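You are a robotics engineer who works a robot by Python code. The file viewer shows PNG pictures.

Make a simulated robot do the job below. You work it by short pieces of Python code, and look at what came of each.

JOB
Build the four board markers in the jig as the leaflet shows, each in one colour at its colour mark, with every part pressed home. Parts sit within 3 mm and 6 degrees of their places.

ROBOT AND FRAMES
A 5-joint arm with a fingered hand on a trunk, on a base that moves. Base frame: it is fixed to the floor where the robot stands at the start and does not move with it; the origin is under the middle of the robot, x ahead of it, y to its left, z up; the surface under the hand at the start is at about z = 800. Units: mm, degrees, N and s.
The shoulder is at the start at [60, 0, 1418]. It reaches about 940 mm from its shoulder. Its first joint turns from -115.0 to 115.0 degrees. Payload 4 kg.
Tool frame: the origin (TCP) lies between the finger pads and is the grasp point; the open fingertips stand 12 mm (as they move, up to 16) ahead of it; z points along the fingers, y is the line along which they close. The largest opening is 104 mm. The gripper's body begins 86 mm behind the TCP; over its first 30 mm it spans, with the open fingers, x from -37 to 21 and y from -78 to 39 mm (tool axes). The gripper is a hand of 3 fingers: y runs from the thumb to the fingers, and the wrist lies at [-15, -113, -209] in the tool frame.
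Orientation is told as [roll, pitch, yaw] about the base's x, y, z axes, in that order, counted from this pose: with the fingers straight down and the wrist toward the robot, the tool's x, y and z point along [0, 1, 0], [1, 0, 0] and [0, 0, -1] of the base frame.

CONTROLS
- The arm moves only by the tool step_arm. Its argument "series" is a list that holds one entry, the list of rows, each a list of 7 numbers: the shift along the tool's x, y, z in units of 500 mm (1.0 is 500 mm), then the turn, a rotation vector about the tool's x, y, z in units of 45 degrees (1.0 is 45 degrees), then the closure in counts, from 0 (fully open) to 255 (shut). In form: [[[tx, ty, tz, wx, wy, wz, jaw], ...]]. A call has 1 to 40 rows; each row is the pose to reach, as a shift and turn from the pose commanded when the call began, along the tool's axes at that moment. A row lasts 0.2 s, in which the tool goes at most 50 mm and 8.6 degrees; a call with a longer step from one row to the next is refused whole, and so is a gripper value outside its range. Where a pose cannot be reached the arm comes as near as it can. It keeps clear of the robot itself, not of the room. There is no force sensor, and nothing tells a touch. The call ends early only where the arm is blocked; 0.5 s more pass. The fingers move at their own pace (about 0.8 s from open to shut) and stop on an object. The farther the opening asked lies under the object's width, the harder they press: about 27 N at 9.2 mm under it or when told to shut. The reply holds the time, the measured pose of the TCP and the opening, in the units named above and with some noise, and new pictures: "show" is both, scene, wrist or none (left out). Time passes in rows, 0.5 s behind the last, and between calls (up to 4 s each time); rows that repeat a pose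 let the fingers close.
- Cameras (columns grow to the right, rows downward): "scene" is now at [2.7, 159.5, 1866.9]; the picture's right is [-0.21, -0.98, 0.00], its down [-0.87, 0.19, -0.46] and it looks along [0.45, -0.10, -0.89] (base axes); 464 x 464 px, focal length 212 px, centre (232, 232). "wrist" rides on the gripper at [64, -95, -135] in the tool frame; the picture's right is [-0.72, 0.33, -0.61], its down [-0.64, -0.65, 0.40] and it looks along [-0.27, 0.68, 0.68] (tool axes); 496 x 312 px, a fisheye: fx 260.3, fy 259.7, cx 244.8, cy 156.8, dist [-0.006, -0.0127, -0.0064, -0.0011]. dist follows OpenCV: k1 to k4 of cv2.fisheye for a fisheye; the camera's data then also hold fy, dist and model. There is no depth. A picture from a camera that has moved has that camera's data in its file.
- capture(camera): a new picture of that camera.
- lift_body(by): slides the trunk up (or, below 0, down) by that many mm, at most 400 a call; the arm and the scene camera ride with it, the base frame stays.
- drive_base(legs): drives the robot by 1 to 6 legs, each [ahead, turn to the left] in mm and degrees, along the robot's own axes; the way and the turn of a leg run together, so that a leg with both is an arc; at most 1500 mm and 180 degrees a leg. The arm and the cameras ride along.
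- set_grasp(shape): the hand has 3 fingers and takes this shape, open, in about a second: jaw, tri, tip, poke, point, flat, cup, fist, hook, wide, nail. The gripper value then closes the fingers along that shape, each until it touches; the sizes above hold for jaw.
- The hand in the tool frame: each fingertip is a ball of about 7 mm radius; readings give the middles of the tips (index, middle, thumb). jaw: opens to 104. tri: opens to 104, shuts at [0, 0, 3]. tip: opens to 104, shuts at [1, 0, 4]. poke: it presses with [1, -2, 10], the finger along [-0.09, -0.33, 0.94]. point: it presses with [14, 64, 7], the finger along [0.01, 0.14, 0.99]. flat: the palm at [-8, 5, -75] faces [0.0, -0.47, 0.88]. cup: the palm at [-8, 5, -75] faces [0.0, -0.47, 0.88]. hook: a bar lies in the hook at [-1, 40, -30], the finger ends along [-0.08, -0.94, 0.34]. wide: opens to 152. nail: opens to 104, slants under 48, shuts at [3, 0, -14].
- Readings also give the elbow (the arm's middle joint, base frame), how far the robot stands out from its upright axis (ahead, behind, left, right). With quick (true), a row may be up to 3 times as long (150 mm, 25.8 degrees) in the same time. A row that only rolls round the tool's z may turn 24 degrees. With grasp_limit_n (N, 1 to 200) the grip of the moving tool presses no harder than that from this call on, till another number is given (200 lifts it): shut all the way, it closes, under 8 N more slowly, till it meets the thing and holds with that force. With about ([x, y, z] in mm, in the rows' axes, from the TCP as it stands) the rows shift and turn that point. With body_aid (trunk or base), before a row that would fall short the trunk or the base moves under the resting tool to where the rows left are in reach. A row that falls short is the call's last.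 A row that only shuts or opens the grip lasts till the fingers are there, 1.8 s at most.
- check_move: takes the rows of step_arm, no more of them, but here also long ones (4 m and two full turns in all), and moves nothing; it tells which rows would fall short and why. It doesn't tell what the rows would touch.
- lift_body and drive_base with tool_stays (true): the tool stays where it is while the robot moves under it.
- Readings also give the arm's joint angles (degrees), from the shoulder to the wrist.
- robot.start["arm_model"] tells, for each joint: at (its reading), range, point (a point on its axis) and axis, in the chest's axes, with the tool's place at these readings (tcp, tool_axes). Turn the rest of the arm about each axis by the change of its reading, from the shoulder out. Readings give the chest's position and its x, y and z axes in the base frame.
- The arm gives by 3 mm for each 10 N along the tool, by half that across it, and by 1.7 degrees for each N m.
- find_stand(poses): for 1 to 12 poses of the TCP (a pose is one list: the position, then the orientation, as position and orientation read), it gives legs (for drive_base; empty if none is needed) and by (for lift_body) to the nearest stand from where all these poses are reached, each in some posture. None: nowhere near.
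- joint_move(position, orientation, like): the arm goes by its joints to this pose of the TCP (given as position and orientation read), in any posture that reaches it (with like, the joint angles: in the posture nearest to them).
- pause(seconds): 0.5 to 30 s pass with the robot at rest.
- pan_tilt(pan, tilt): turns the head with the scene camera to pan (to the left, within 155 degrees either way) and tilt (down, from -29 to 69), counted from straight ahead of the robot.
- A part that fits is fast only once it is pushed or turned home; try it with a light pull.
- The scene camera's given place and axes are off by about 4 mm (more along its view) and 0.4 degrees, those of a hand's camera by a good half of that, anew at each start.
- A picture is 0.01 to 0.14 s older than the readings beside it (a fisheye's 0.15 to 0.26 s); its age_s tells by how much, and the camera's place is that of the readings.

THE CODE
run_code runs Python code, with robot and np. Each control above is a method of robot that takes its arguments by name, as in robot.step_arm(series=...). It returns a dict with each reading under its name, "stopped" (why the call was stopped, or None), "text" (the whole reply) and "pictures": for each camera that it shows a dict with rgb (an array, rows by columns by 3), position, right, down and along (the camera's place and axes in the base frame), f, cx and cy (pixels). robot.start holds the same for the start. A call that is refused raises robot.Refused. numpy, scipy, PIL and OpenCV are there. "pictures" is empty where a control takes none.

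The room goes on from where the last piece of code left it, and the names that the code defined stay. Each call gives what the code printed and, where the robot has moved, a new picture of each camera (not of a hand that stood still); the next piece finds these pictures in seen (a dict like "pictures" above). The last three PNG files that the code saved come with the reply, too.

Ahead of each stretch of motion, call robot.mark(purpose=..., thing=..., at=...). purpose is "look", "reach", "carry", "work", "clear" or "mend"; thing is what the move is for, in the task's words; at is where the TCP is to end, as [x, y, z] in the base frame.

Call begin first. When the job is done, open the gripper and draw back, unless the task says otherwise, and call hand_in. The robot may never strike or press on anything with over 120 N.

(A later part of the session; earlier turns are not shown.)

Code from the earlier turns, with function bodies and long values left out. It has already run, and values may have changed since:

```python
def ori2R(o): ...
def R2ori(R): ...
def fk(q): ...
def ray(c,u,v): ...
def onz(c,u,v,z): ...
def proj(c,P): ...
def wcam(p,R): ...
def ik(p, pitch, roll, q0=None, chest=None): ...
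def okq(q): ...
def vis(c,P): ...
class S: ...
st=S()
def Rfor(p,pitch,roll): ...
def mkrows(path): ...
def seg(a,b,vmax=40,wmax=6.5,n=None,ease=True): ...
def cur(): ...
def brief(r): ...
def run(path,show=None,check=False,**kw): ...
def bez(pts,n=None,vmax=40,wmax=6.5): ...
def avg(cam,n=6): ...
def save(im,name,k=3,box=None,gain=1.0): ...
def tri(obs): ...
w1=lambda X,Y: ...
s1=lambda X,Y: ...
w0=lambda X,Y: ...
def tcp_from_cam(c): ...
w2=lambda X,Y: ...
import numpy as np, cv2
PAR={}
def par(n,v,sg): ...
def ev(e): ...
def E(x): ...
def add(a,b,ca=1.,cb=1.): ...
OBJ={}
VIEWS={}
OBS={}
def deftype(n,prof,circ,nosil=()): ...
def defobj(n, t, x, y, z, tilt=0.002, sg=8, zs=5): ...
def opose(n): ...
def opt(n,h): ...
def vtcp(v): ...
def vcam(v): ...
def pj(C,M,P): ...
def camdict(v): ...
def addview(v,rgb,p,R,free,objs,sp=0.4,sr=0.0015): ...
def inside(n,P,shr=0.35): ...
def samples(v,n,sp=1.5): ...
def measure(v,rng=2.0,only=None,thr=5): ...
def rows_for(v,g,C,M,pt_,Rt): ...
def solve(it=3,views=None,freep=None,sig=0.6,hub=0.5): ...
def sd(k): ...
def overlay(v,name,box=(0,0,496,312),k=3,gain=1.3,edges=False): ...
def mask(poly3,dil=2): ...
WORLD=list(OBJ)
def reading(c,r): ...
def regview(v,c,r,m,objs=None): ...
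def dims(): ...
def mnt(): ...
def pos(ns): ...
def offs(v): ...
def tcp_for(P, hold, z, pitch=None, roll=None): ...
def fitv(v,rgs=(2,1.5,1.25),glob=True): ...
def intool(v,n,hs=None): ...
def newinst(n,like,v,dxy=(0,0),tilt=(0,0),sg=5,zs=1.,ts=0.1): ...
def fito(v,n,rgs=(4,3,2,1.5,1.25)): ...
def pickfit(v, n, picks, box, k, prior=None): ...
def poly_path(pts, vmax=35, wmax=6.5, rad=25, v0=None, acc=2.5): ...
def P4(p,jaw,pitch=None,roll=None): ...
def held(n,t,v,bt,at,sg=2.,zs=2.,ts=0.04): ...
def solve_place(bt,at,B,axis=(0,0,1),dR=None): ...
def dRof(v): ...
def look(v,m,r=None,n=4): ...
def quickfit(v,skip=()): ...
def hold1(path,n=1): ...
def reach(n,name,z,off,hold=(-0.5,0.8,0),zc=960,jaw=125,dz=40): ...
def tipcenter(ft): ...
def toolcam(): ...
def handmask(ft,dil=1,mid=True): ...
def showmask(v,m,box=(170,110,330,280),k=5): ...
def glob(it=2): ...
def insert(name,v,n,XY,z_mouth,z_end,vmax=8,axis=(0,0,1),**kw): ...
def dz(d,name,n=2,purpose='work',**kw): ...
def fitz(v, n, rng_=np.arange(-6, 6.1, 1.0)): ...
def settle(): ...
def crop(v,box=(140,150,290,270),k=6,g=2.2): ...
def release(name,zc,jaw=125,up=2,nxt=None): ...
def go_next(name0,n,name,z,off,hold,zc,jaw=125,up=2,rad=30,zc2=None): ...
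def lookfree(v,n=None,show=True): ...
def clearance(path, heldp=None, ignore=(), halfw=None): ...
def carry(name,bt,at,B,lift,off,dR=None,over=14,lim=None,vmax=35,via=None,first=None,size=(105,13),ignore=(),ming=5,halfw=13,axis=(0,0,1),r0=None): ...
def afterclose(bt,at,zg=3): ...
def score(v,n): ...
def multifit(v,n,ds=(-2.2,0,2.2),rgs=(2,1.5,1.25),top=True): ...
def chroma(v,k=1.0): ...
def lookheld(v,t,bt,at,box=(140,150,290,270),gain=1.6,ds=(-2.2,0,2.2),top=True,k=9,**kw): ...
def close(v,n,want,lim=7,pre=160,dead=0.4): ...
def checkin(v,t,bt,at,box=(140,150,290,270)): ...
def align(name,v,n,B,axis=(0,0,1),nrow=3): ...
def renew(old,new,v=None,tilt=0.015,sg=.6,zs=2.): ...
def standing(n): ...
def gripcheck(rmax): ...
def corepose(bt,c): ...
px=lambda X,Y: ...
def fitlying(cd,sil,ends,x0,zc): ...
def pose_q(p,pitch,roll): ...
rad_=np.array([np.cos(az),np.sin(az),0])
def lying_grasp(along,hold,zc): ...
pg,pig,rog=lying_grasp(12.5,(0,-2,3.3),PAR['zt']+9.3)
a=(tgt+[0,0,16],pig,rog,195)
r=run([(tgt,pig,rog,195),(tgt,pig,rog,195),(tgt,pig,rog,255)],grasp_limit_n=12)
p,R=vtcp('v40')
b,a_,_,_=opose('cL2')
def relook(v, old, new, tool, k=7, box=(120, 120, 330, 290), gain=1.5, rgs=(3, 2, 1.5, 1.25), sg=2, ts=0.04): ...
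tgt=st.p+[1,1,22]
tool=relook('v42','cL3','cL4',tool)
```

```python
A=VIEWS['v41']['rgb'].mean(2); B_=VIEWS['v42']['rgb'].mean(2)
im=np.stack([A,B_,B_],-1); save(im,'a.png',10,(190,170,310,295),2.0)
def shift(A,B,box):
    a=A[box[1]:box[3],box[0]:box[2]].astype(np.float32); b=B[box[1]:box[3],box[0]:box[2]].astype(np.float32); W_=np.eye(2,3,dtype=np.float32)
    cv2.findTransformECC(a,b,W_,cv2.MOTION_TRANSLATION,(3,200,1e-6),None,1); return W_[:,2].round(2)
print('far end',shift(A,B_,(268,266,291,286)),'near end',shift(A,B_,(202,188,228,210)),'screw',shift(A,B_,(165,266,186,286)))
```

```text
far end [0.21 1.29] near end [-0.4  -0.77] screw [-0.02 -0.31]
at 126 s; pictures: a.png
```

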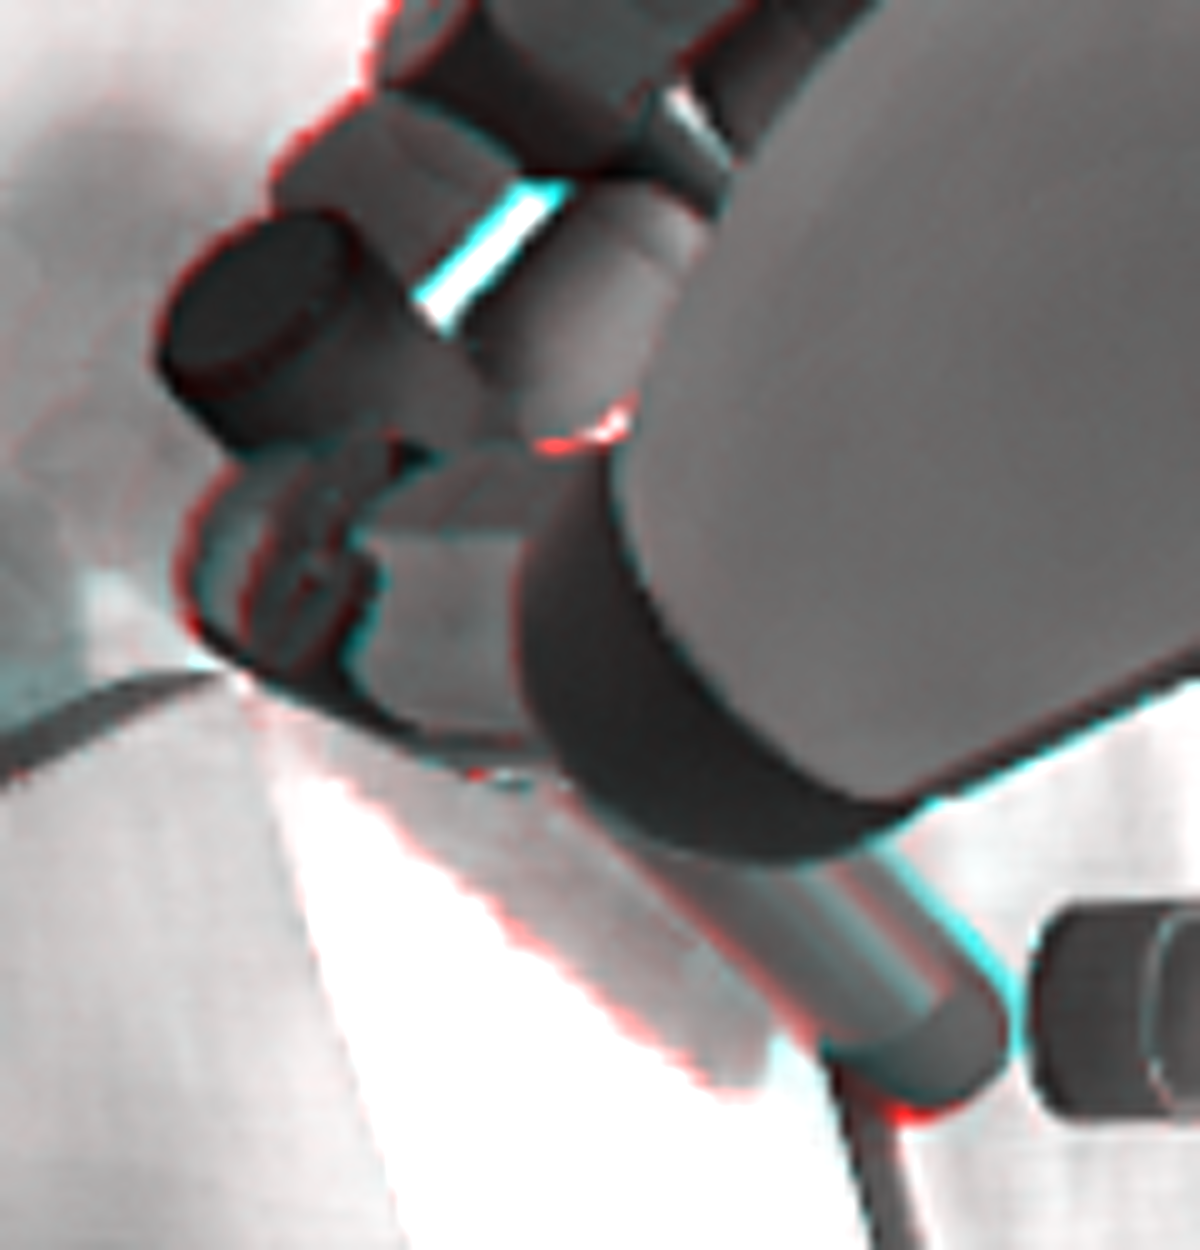

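```python
prev=B_
for i in range(2):
    r=robot.pause(seconds=1.5); st.last=r; W=avg('wrist',3); C_=W['rgb'].mean(2)
    print(r['time_s'],r['width'],r['fingertips'],'far end',shift(prev,C_,(268,266,291,286)),'near end',shift(prev,C_,(202,188,228,210)),'screw',shift(prev,C_,(165,266,186,286))); prev=C_
save(np.stack([B_,C_,C_],-1),'a.png',8,(190,170,310,295),2.0)
```

```text
127.0 11.1 [[6.8, 10.6, 5.2], [-9.9, 9.9, 3.6], [0.2, -16.2, 3.1]] far end [0.05 0.08] near end [-0.03 -0.03] screw [0.02 0.02]
128.5 11.9 [[6.8, 10.6, 5.2], [-9.9, 9.9, 3.6], [0.1, -15.8, 1.6]] far end [0.03 0.59] near end [ 0.26 -0.39] screw [-0.06  0.05]
at 129 s; pictures: scene, wrist, a.png
```

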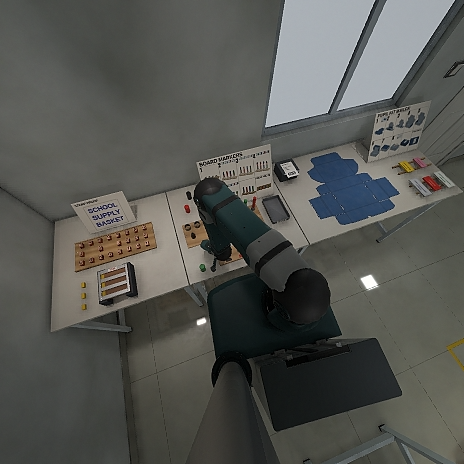

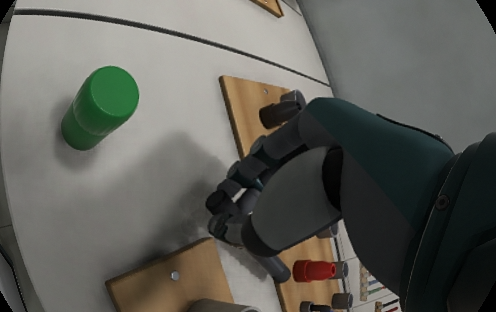

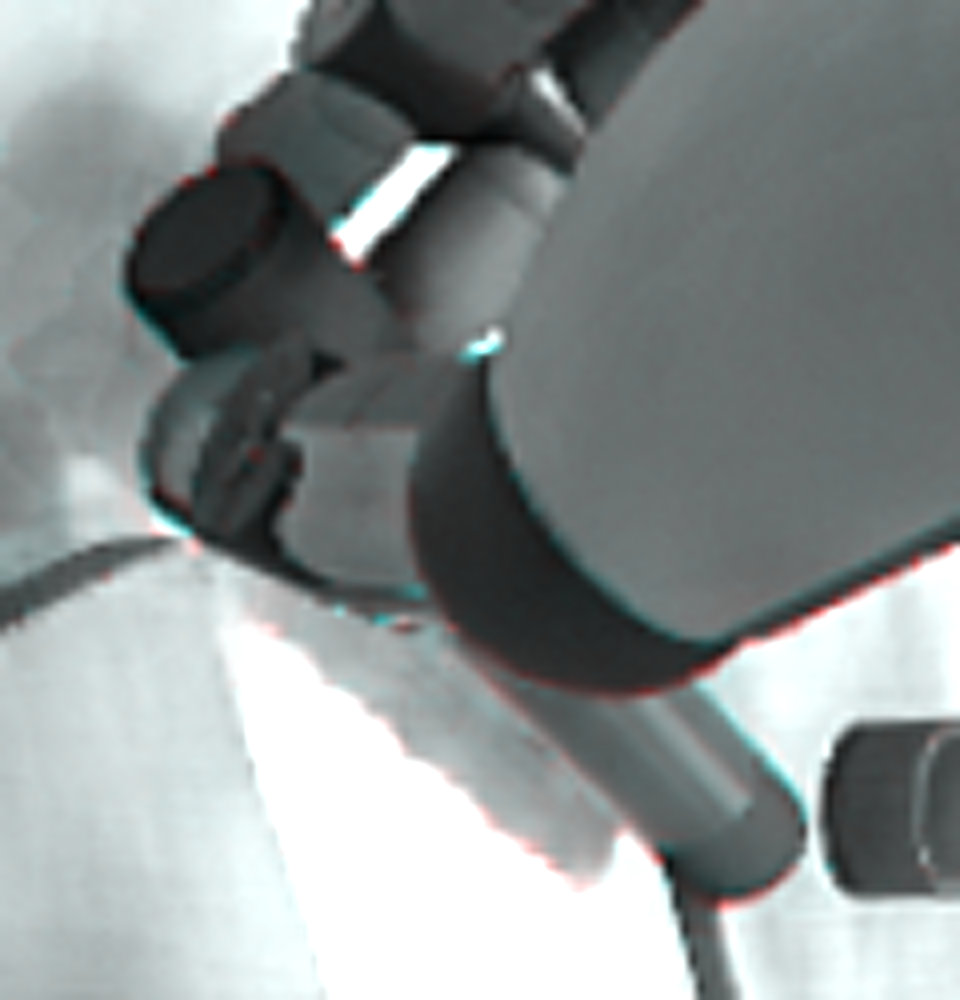

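```python
bt=np.array([-95.4,-2.7,38.6]); at=np.array([0.949,-0.008,-0.316]); at/=np.linalg.norm(at)
def lean(tl):
    ax=np.array([0,0,1.])+rad_*np.tan(np.radians(tl)); return ax/np.linalg.norm(ax)
for zb_ in (932,920,900,880,860):
    out=[]
    for tl in (0,1.5,3):
        p,pi,ro=solve_place(bt,at,[417.6,97.8,zb_],lean(tl)); q,R,e=pose_q(p,pi,ro); out.append(q[[1,3,5,6]].round(1).tolist())
    print(zb_,out)
p,pi,ro=solve_place(bt,at,[417.6,97.8,931],lean(2.5)); tgt=p-[0,0,1]; print(tgt,pi,ro)
p0=st.p.copy()
path=poly_path([cur(),(p0+[0,0,70],pig,rog,255),(np.array([455,165,1020.]),125,25,255),(tgt+[8,10,15],pi+1,ro-8,255),(tgt,pi,ro,255)],vmax=28,wmax=6,rad=[30,50,15],acc=4)
print(len(path)); clearance(path,(bt,at,112,8.2),halfw=8); run(path,check=True);
```

```text
932 [[90.1, 130.9, -116.1, 79.0], [88.7, 131.7, -114.0, 78.8], [87.2, 132.4, -111.7, 78.7]]
920 [[92.0, 128.8, -115.8, 79.0], [90.6, 129.6, -113.7, 78.8], [89.2, 130.3, -111.6, 78.7]]
900 [[95.0, 125.1, -115.2, 79.0], [93.7, 126.0, -113.2, 78.8], [92.3, 126.7, -111.1, 78.7]]
880 [[98.0, 121.4, -114.5, 79.0], [96.7, 122.2, -112.5, 78.8], [95.4, 123.1, -110.5, 78.7]]
860 [[100.9, 117.5, -113.6, 79.0], [99.7, 118.4, -111.7, 78.8], [98.4, 119.3, -109.8, 78.7]]
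[ 420.05482151   91.84551617 1032.7430414 ] 107.38370639746887 78.72176721316757
26
gaps [(('jbK', 'part'), (13.2, [420.0, 92.0, 1033.0])), (('jbK', 'hand'), (19.4, [448.0, 174.0, 832.0])), (('kR', 'part'), (28.1, [448.0, 174.0, 861.0])), (('sK', 'hand'), (35.4, [448.0, 174.0, 832.0]))]
every row is in reach
fingertips at the last pose, as now bent (base frame): [[433.0, 90.0, 1038.0], [427.0, 85.0, 1023.0], [410.0, 105.0, 1033.0]]
at 129 s; pictures: scene, wrist
```

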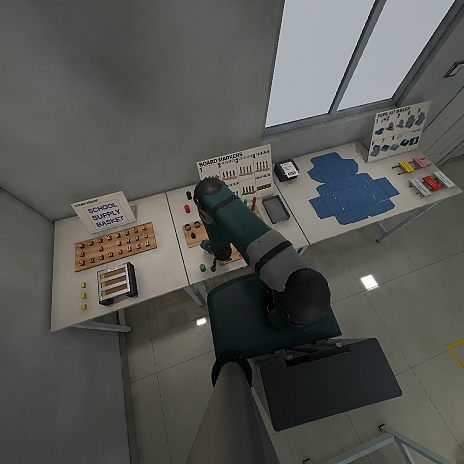

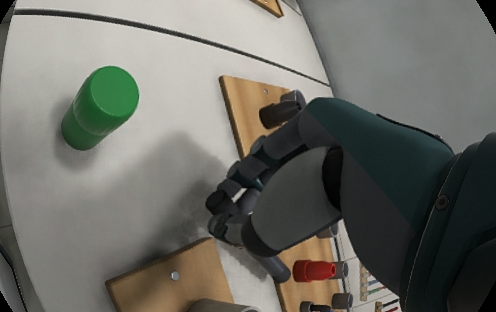

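```python
robot.mark(purpose='mend',thing='black ink core',at=tgt.tolist()); r=run(path); print(r['fingertips'])
settle(); look('v43',handmask(st.last['fingertips'])); held('Hv43','core','v43',bt,at,sg=3,zs=2); quickfit('v43',['Hv43']); overlay('v43','a.png',gain=1.4);
```

```text
{'time_s': 134.3, 'position': [419.9, 91.9, 1032.9], 'orientation': [69.2, 1.7, -43.3], 'width': 11.8, 'joint angles': [-8.4, 88.0, 0.0, 131.8, 0.0, -112.2, 78.5], 'chest position': [0.2, 1.1, 1418.3], 'stopped': None}
  err [-0.2  0.1  0.2] [-0.2  0.1 -0.1]
[[6.8, 10.6, 5.2], [-11.0, 9.9, 1.9], [0.1, -15.8, 1.6]]
settled 134.8 [419.9, 91.9, 1032.9] [69.1, 1.7, -43.1] 11.8 [[6.8, 10.6, 5.2], [-11.0, 9.9, 1.9], [0.1, -15.8, 1.6]]
{'v43': 0.33}
v43 dpose [-0.45, -0.74, -0.2] [-0.12  0.05 -0.06] offs [ 0.04 -1.12  0.73]
at 135 s; pictures: scene, wrist, a.png
```

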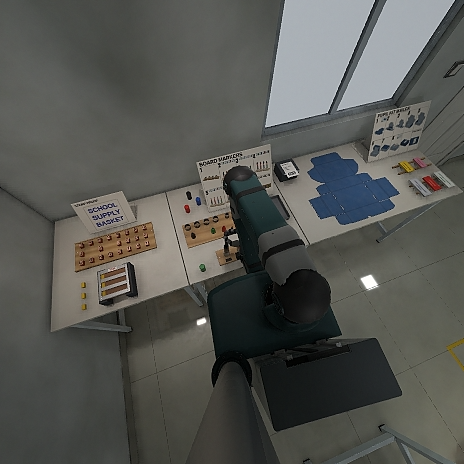

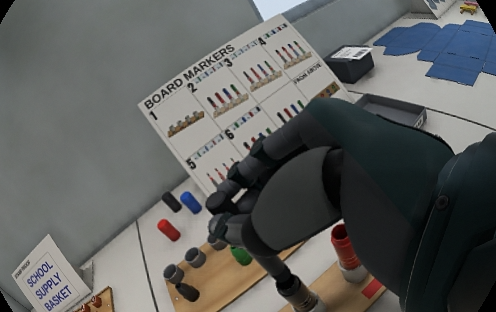

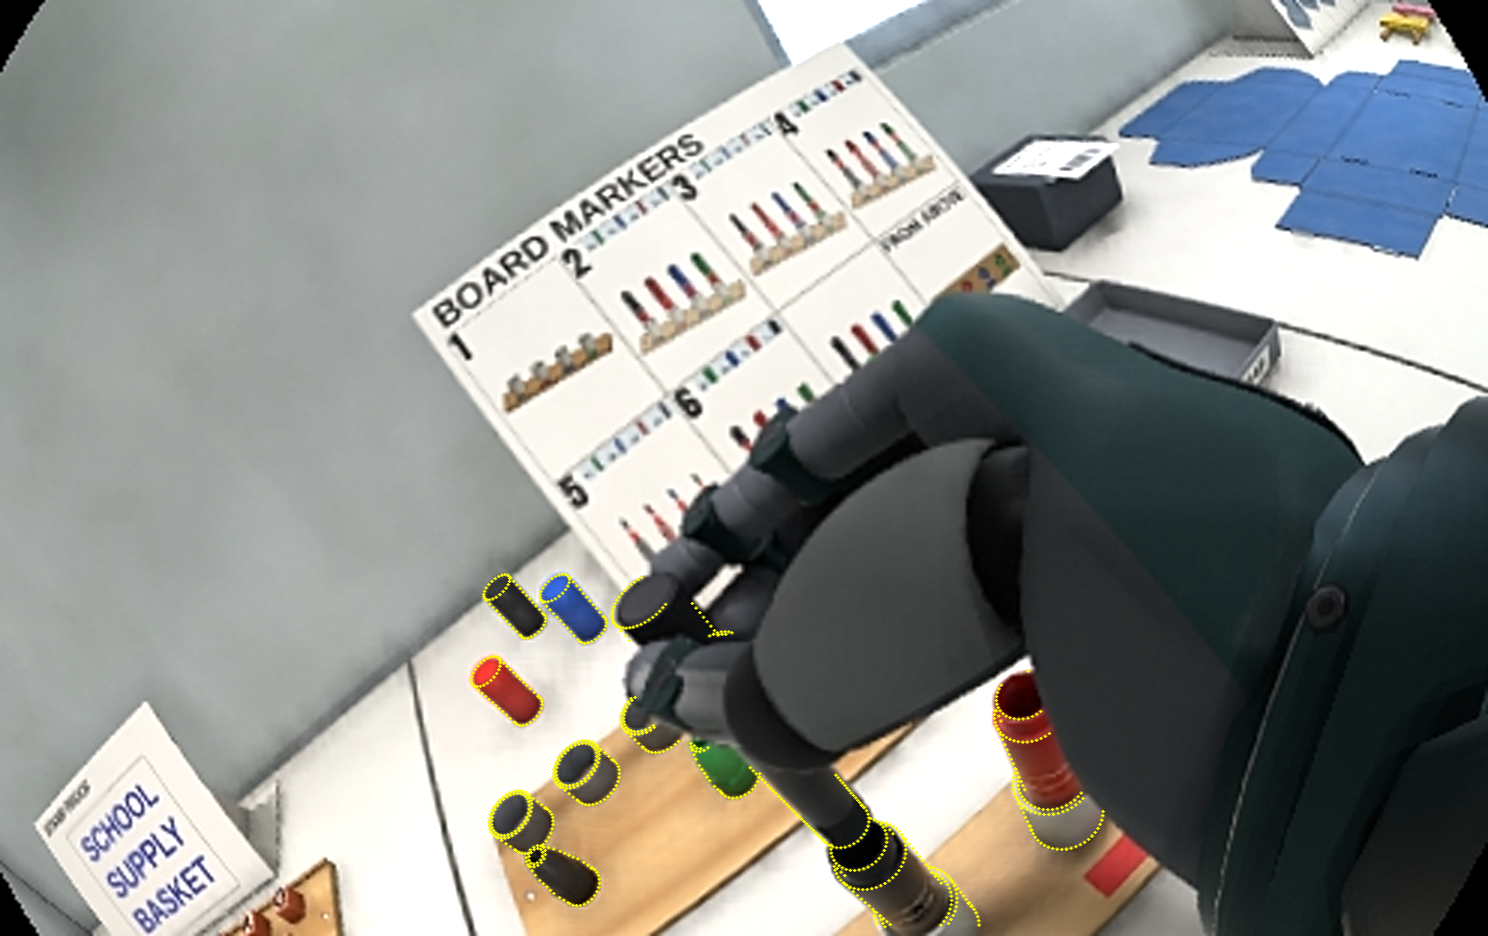

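```python
VIEWS['v43']['skip'].add(('Hv43',None)); fitv('v43',(2.5,1.75,1.25,1.25),glob=False); VIEWS['v43']['skip'].clear()
multifit('v43','Hv43',(-2,0,2)); intool('v43','Hv43'); print(opt('jbK','b_H'))
overlay('v43','a.png',(235,240,345,312),12,2.4); save(VIEWS['v43']['rgb'],'b.png',12,(235,240,345,312),3.0); overlay('v43','c.png',(190,175,270,230),12,2.4);
```

```text
{'v43': 0.22}
v43 dpose [-0.62, -1.58, -0.65] [-0.05  0.01  0.03] offs [-0.13 -1.96  0.28]
51.3 [417.   95.2 931.1] [2.2 1.6]
49.0 [417.4  95.1 930.4] [2.7 1.8]
47.6 [417.6  95.1 930. ] [3.2 2. ]
47.4 [417.9  95.1 930.7] [2.1 1.7]
46.1 [417.1  95.2 930.7] [2.8 1.9]
Hv43 [416.7  95.2 931.5] [1.9 0.8] 0.58 0.13
Hv43 in tool: axis at z=0 [15.79 -4.7 ] base [-94.42  -3.13  37.6 ] tilt [54.22 -0.77]
[417.66256096  97.83311823 916.75211401]
at 135 s; pictures: a.png, b.png, c.png
```

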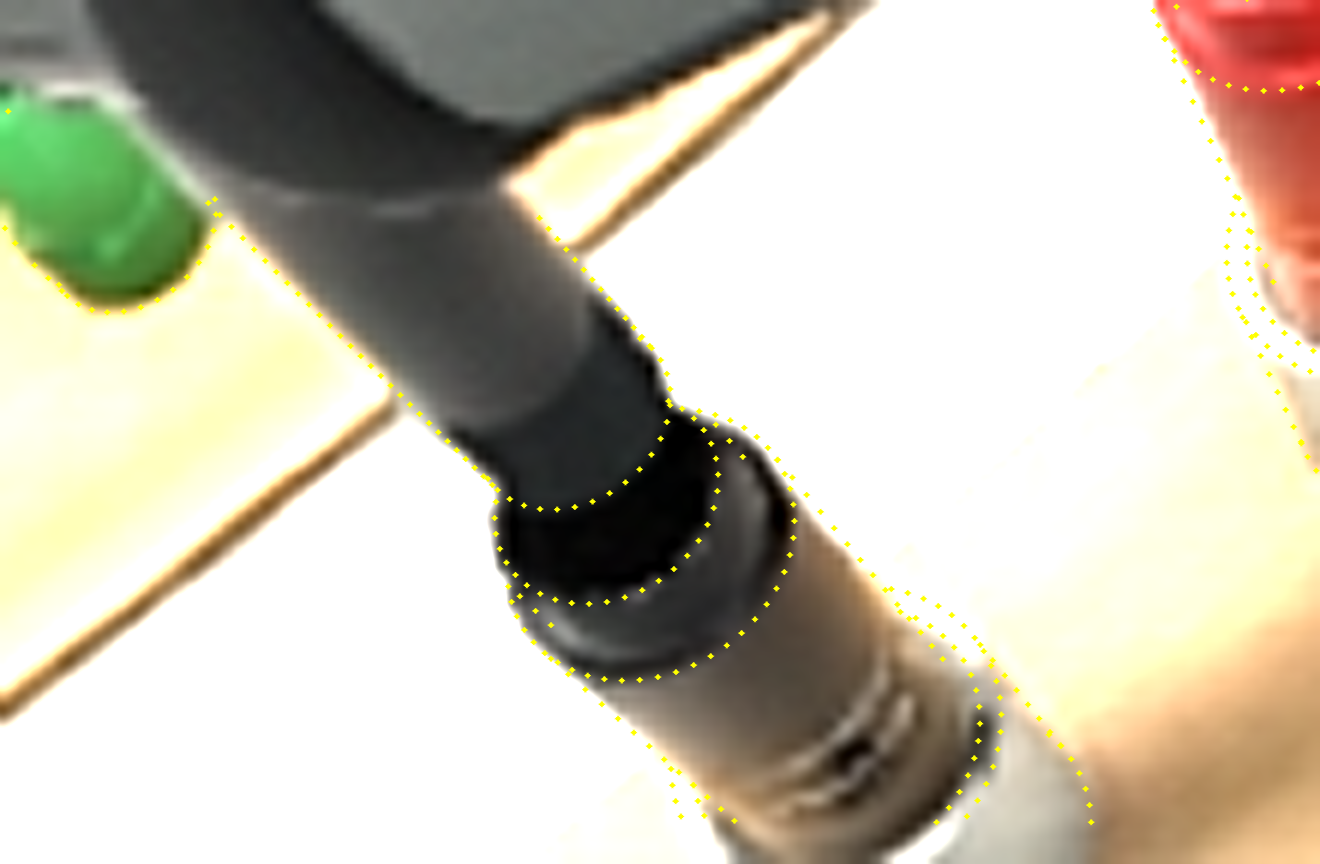

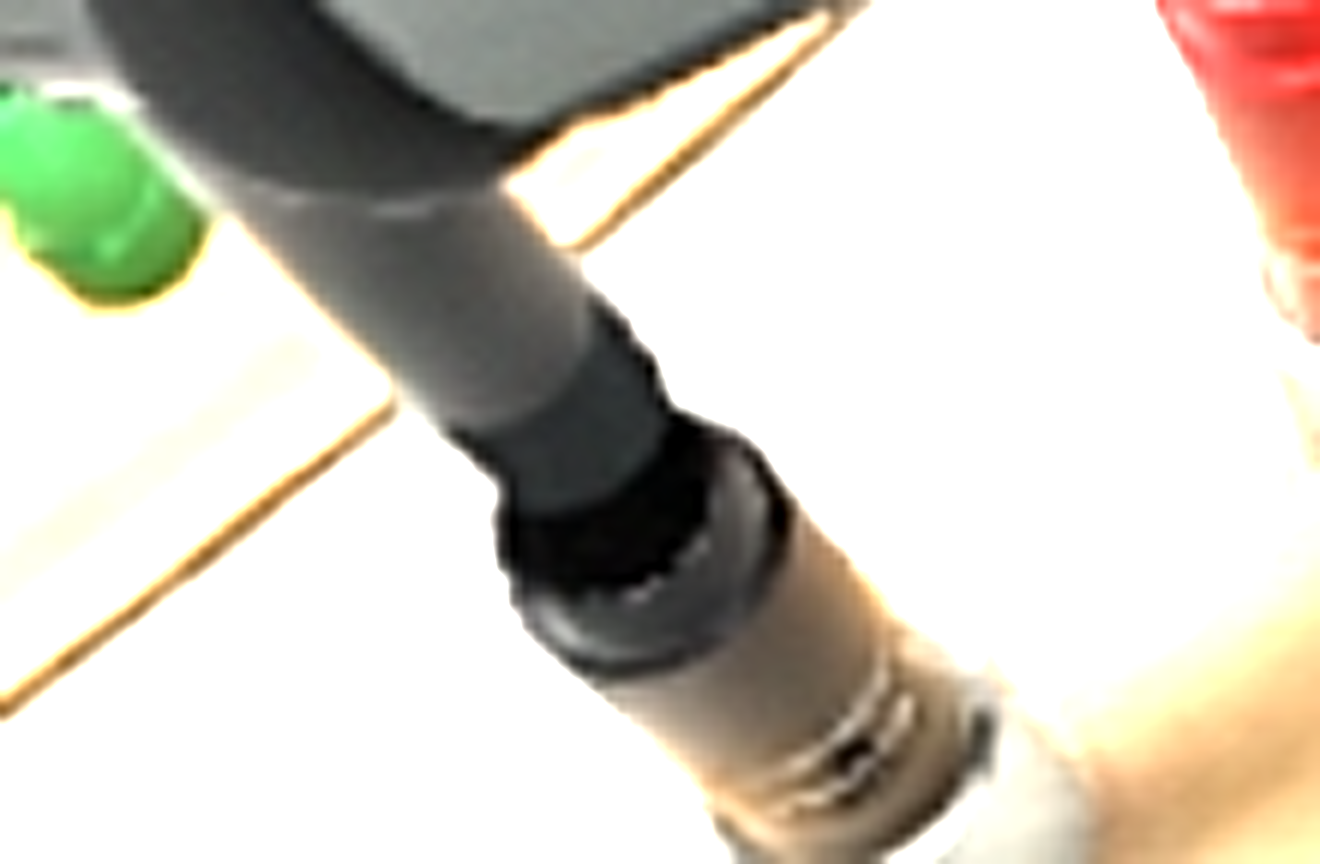

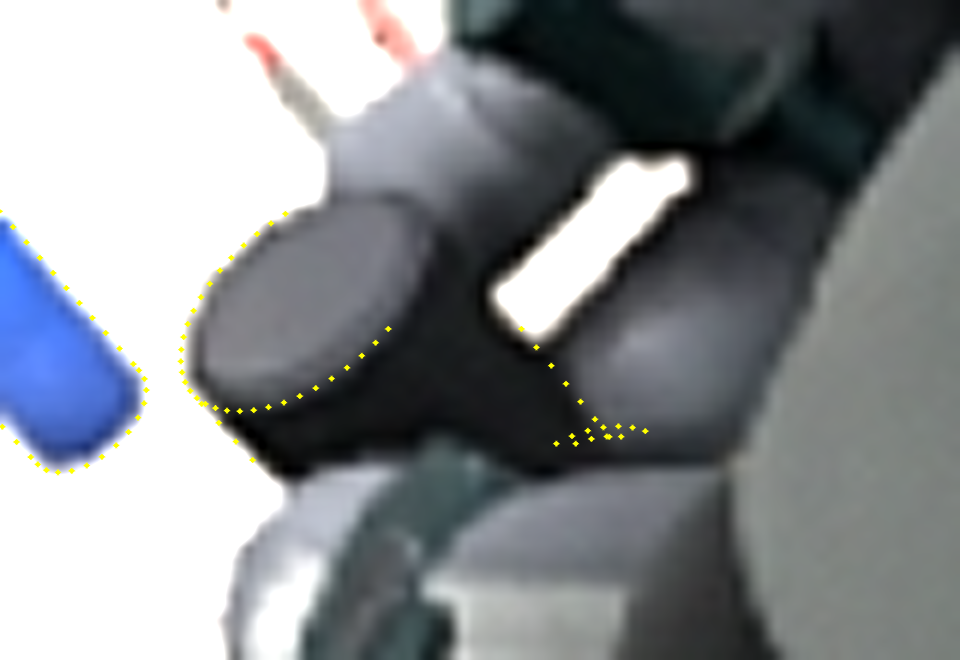

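```python
for v in ('v39','v40','v41','v42'): OBS[v]=[g for g in OBS[v] if g['o'][:2]!='cL' and g['o']!='kR']
glob(2); pos(['Hv43','jbK'])
def align(name,v,n,B,axis=(0,0,1),nrow=3,purpose='carry'):
    bt,at=intool(v,n); p,pi,ro=solve_place(bt,at,B,axis,dRof(v)); tgt=p-offs(v); print('corr',(tgt-st.p).round(2),round(pi-st.pitch,2),round(ro-st.roll,2),Rfor(tgt,pi,ro)[1].round(1))
    robot.mark(purpose=purpose,thing=name,at=tgt.tolist()); run(seg(cur(),(tgt,pi,ro,st.jaw),n=nrow)); return bt,at
bt,at=align('black ink core','v43','Hv43',opt('jbK','b_H')+[0,0,2.5],lean(2.0),4,'mend')
settle(); bt,at=lookheld('v44','core',bt,at,box=(235,240,345,312),k=12,gain=2.6,ds=(-1.5,0,1.5),sg=1.2,zs=1.); print(opt('jbK','b_H'))
```

```text
glob 6.7 [('v41', 0.25), ('v42', 0.26), ('v43', 0.2)]
mount [-2.46, -0.59, -2.09] [0.18, 0.22, 0.34] [-0.21  0.3  -0.09] -0.0005
Hv43 [417.   95.4 932.1] [2.1 0.8] 0.63 0.22
jbK [417.8  98.1 812.6] [ 0. -0.] 0.22 0.18
Hv43 in tool: axis at z=0 [14.18 -4.22] base [-94.49  -2.85  36.85] tilt [54.26 -0.68]
corr [  0.68   2.23 -11.91] -0.17 0.27 [  -8.7   90.     0.   129.5    0.  -112.2   79. ]
{'time_s': 136.0, 'position': [420.8, 92.7, 1022.4], 'orientation': [69.7, 2.0, -43.1], 'width': 11.8, 'joint angles': [-8.6, 89.9, 0.0, 129.5, 0.0, -112.1, 79.0], 'chest position': [0.1, 1.2, 1418.3], 'stopped': None}
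  err [ 0.1 -1.4  1.6] [ 0.1  0.1 -0.1]
settled 136.5 [420.8, 92.7, 1022.2] [69.7, 2.0, -43.1] 11.8 [[6.8, 10.6, 5.2], [-11.0, 9.9, 1.9], [0.1, -15.8, 1.6]]
{'v44': 0.2}
v44 dpose [-0.03, -0.51, -0.25] [-0.03  0.01  0.08] offs [ 0.37 -1.95  0.93]
66.4 [417.7  97.6 920.7] [1.9 0.3]
66.3 [417.6  97.6 920.7] [1.9 0.3]
66.3 [417.7  97.6 920.7] [1.9 0.3]
66.3 [417.7  97.6 920.7] [1.8 0.3]
66.2 [417.7  97.6 920.7] [1.8 0.3]
Hv44 [417.7  97.6 920.7] [1.9 0.3] 0.5 0.14
Hv44 in tool: axis at z=0 [13.37 -4.38] base [-94.37  -2.88  36.61] tilt [54.24 -0.76]
[417.88166578  98.06928695 917.6783798 ]
at 137 s; pictures: scene, wrist, a.png
```

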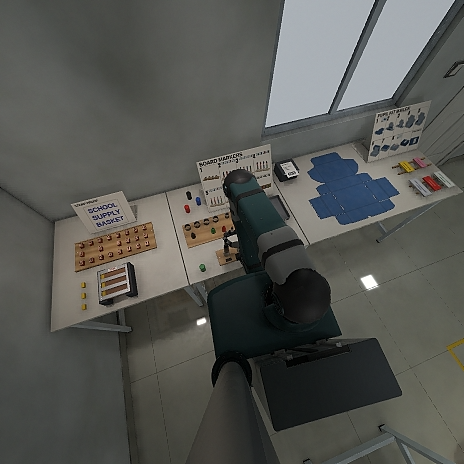

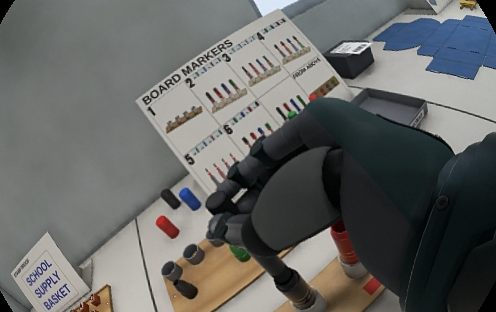

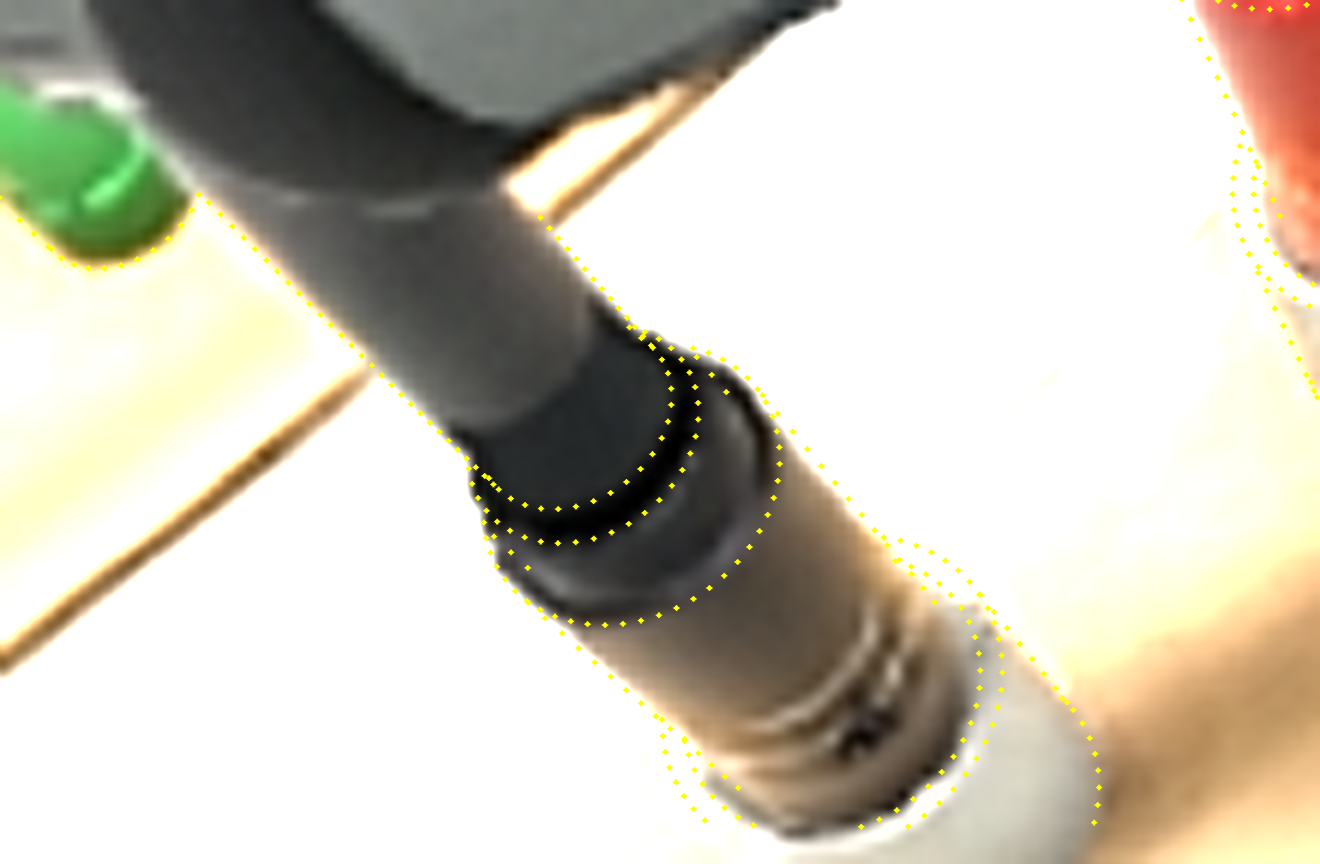

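```python
XY=opose('jbK')[0][:2]; off=offs('v44'); dR=dRof('v44')
def stage(z,tl):
    p,pi,ro=solve_place(bt,at,[XY[0],XY[1],z],lean(tl),dR); return (p-off,pi,ro,255)
a=stage(919.5,2.0); b=stage(903,1.4); print(Rfor(*b[:3])[1].round(1))
robot.mark(purpose='mend',thing='black ink core',at=b[0].tolist()); run([a]+poly_path([a,b],vmax=5,acc=1.5))
checkin('v45','core',bt,at,box=(195,175,345,312))
```

```text
[  -8.8   93.1    0.   126.1    0.  -112.4   78.8]
{'time_s': 138.2, 'position': [421.7, 94.0, 1003.0], 'orientation': [70.0, 1.7, -42.8], 'width': 11.8, 'joint angles': [-8.8, 92.9, 0.0, 126.0, 0.0, -112.1, 78.9], 'chest position': [0.2, 1.1, 1418.3], 'stopped': None}
  err [ 1.7 -0.7 -0.1] [ 0.2  0.2 -0. ]
settled 138.7 [421.7, 94.0, 1003.1] [70.0, 1.7, -42.8] 11.8 [[6.8, 10.6, 5.2], [-11.0, 9.9, 1.9], [0.1, -15.8, 1.6]]
{'v45': 0.24}
v45 dpose [0.28, -0.67, 0.03] [-0.05 -0.01  0.04] offs [ 1.49 -1.11  0.78]
base if no slip [418.8  99.  902.8]
at 139 s; pictures: scene, wrist, b.png
```

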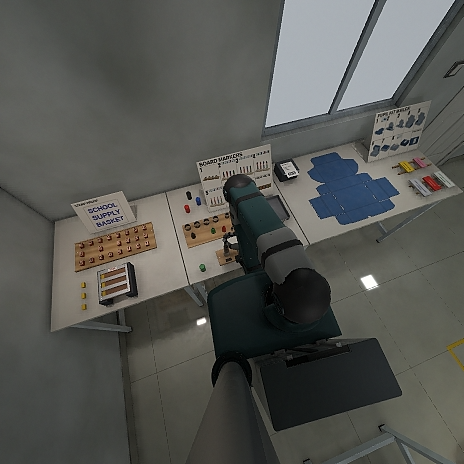

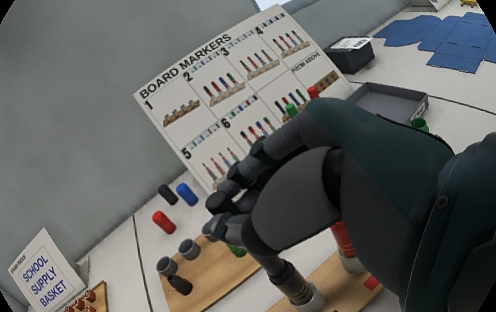

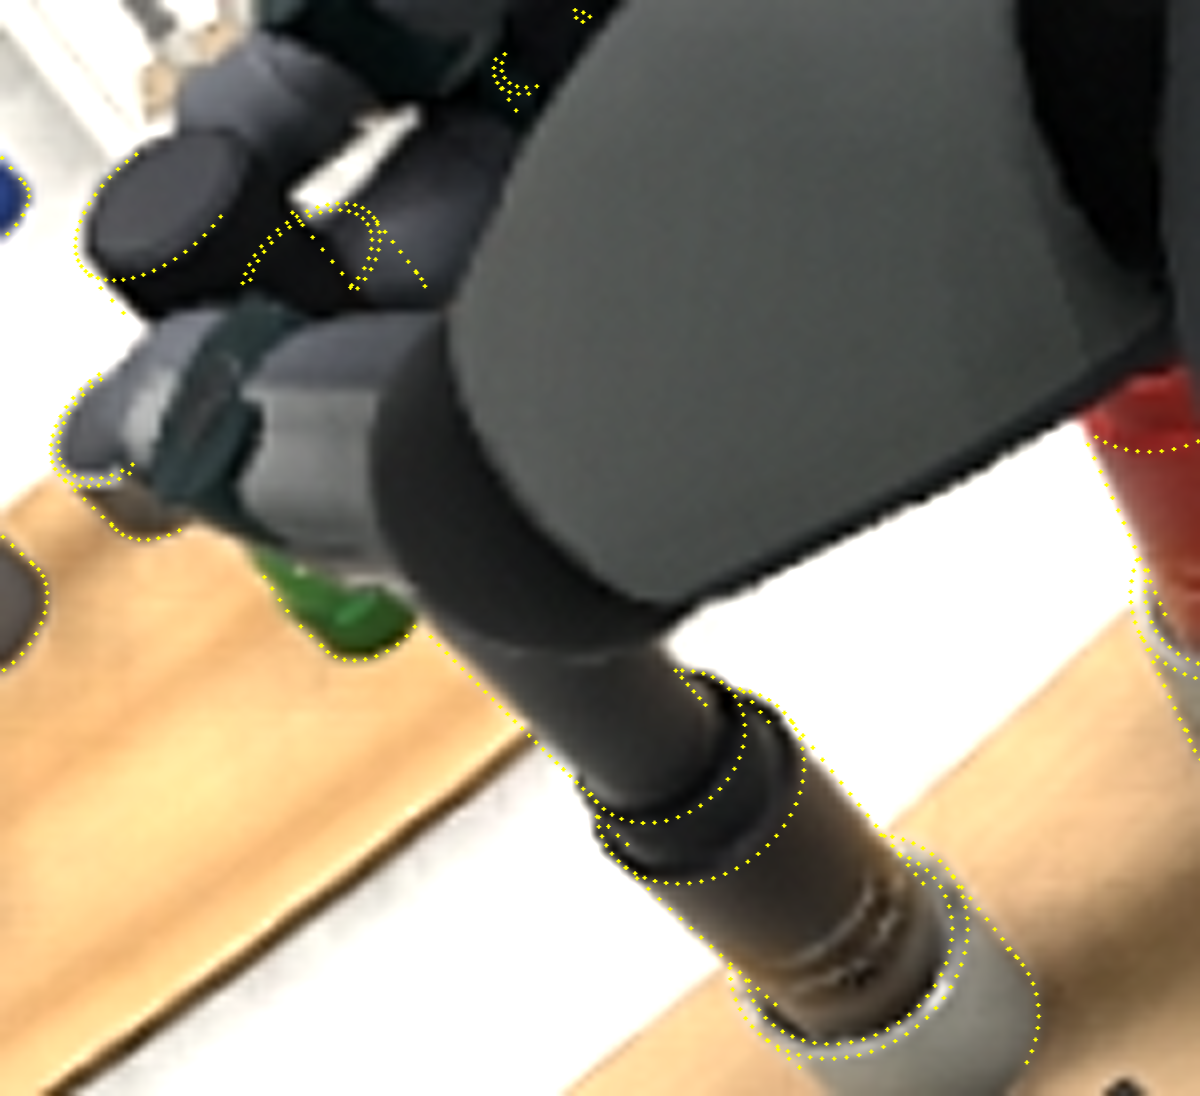

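```python
off=offs('v45'); dR=dRof('v45')
b=stage(880,0.5); c=stage(860,0.0); print(Rfor(*b[:3])[1].round(1),Rfor(*c[:3])[1].round(1))
R=Rfor(*c[:3])[0]
pts=np.array([[x,y,z] for x in (-37,) for y in np.linspace(-78,39,6) for z in (-86,-101,-116,-140)]+[[-28,y,z] for y in (15,30,45,60) for z in (10,-20,-50,-80)]); Pw=c[0]+pts@R.T
for n in ('jbR','jcB3','jbK'):
    o=opt(n,'b_H' if n[1]=='b' else 'c_H'); d_=np.hypot(np.maximum(np.linalg.norm(Pw[:,:2]-o[:2],axis=1)-13,0),np.maximum(Pw[:,2]-o[2],0)); print(n,d_.min().round(1))
print(Pw[:,2].min())
robot.mark(purpose='mend',thing='black ink core',at=c[0].tolist()); run(poly_path([cur(),b,c],vmax=10,rad=5,acc=2))
checkin('v46','core',bt,at,box=(195,175,345,312))
```

```text
[  -8.7   97.5    0.   121.4    0.  -113.1   78.9] [  -8.7  100.9    0.   117.2    0.  -112.9   79. ]
jbR 22.2
jcB3 49.7
jbK 13.5
929.9013046993196
{'time_s': 140.5, 'position': [417.8, 92.4, 961.5], 'orientation': [71.2, 0.5, -42.9], 'width': 11.8, 'joint angles': [-8.8, 100.9, 0.0, 116.9, 0.0, -112.7, 78.9], 'chest position': [0.2, 1.2, 1418.3], 'stopped': None}
  err [ 1.3 -0.8  1.2] [-0.1 -0.1  0.1]
settled 141.0 [417.9, 92.4, 961.6] [71.1, 0.5, -42.9] 11.8 [[6.8, 10.6, 5.2], [-11.0, 9.9, 1.9], [0.1, -15.8, 1.6]]
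{'v46': 0.24}
v46 dpose [-0.0, -0.67, -0.23] [-0.01  0.05  0.05] offs [ 1.88 -0.65  1.08]
base if no slip [418.6  98.3 860.3]
at 141 s; pictures: scene, wrist, b.png
```

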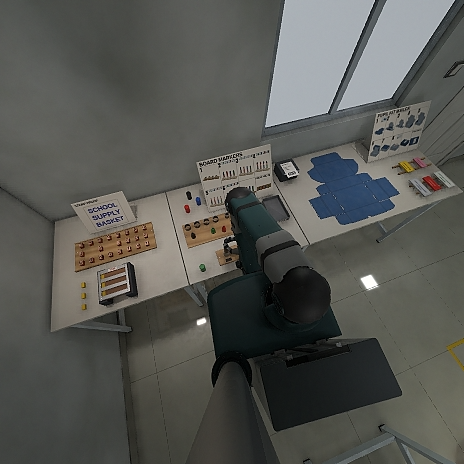

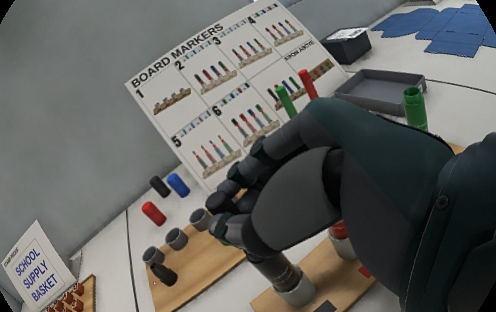

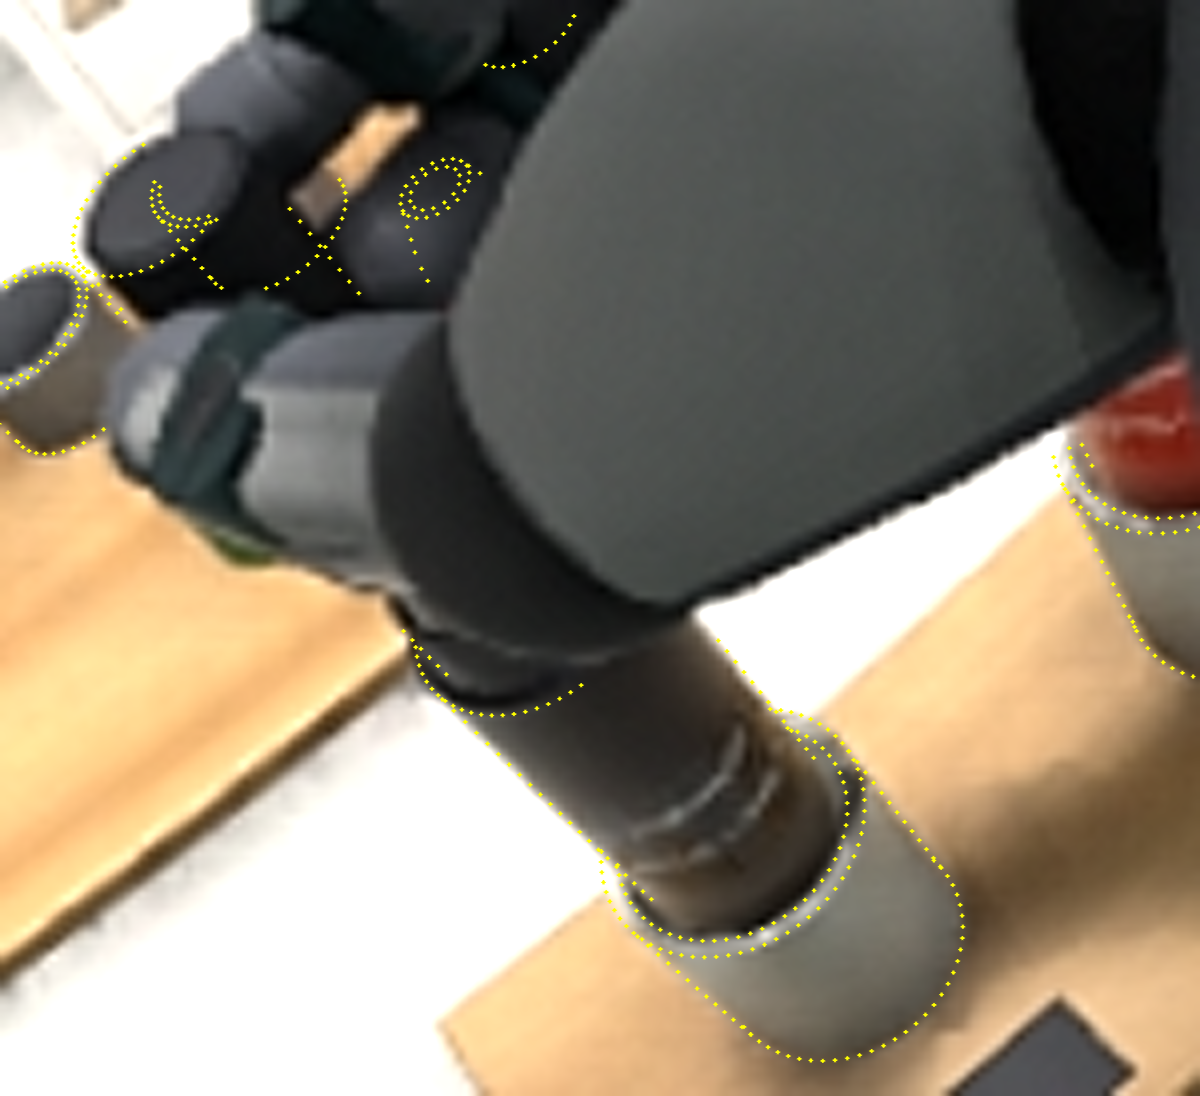

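```python
for v in ('v45','v46'): OBS[v]=[]
tgt=st.p+[-0.6,0,-13]; robot.mark(purpose='mend',thing='black ink core',at=tgt.tolist()); run(seg(cur(),(tgt,st.pitch,st.roll,255),n=3))
p0=st.p.copy(); robot.mark(purpose='clear',thing='black ink core',at=(p0+[0,0,45]).tolist())
run([(p0,st.pitch,st.roll,165),(p0,st.pitch,st.roll,165)]+seg((p0,st.pitch,st.roll,165),(p0+[2,0,45],st.pitch+2,st.roll,150),n=4))
b=opose('jbK')[0]; defobj('jcK','core',b[0],b[1],817,tilt=0.01,sg=.6,zs=2); WORLD.append('jcK')
settle(); look('v47',handmask(st.last['fingertips'])); quickfit('v47',['jcK']); overlay('v47','a.png',(195,175,345,312),8,2.2);
```

```text
{'time_s': 142.1, 'position': [417.1, 92.8, 948.5], 'orientation': [71.2, 0.5, -42.9], 'width': 11.8, 'joint angles': [-8.7, 102.7, 0.0, 114.5, 0.0, -112.0, 78.8], 'chest position': [0.1, 1.1, 1418.3], 'stopped': None}
  err [ 1.2 -0.4  1.2] [-0.1 -0.1  0. ]
{'time_s': 144.6, 'position': [418.7, 92.1, 992.9], 'orientation': [69.6, 1.7, -43.0], 'width': 42.2, 'joint angles': [-8.6, 94.4, 0.0, 124.6, 0.0, -111.8, 78.9], 'chest position': [0.2, 1.1, 1418.3], 'stopped': None}
  err [ 0.8 -1.1  0.6] [-0.2 -0.1  0. ]
settled 145.1 [418.8, 92.2, 993.0] [69.7, 1.8, -42.9] 42.2 [[5.6, 28.4, 4.1], [-11.5, 28.8, 4.2], [-0.4, -28.0, 2.3]]
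{'v47': 0.23}
v47 dpose [0.26, -0.84, 0.15] [-0.04  0.04 -0.  ] offs [ 1.33 -1.45  1.81]
at 145 s; pictures: scene, wrist, a.png
```

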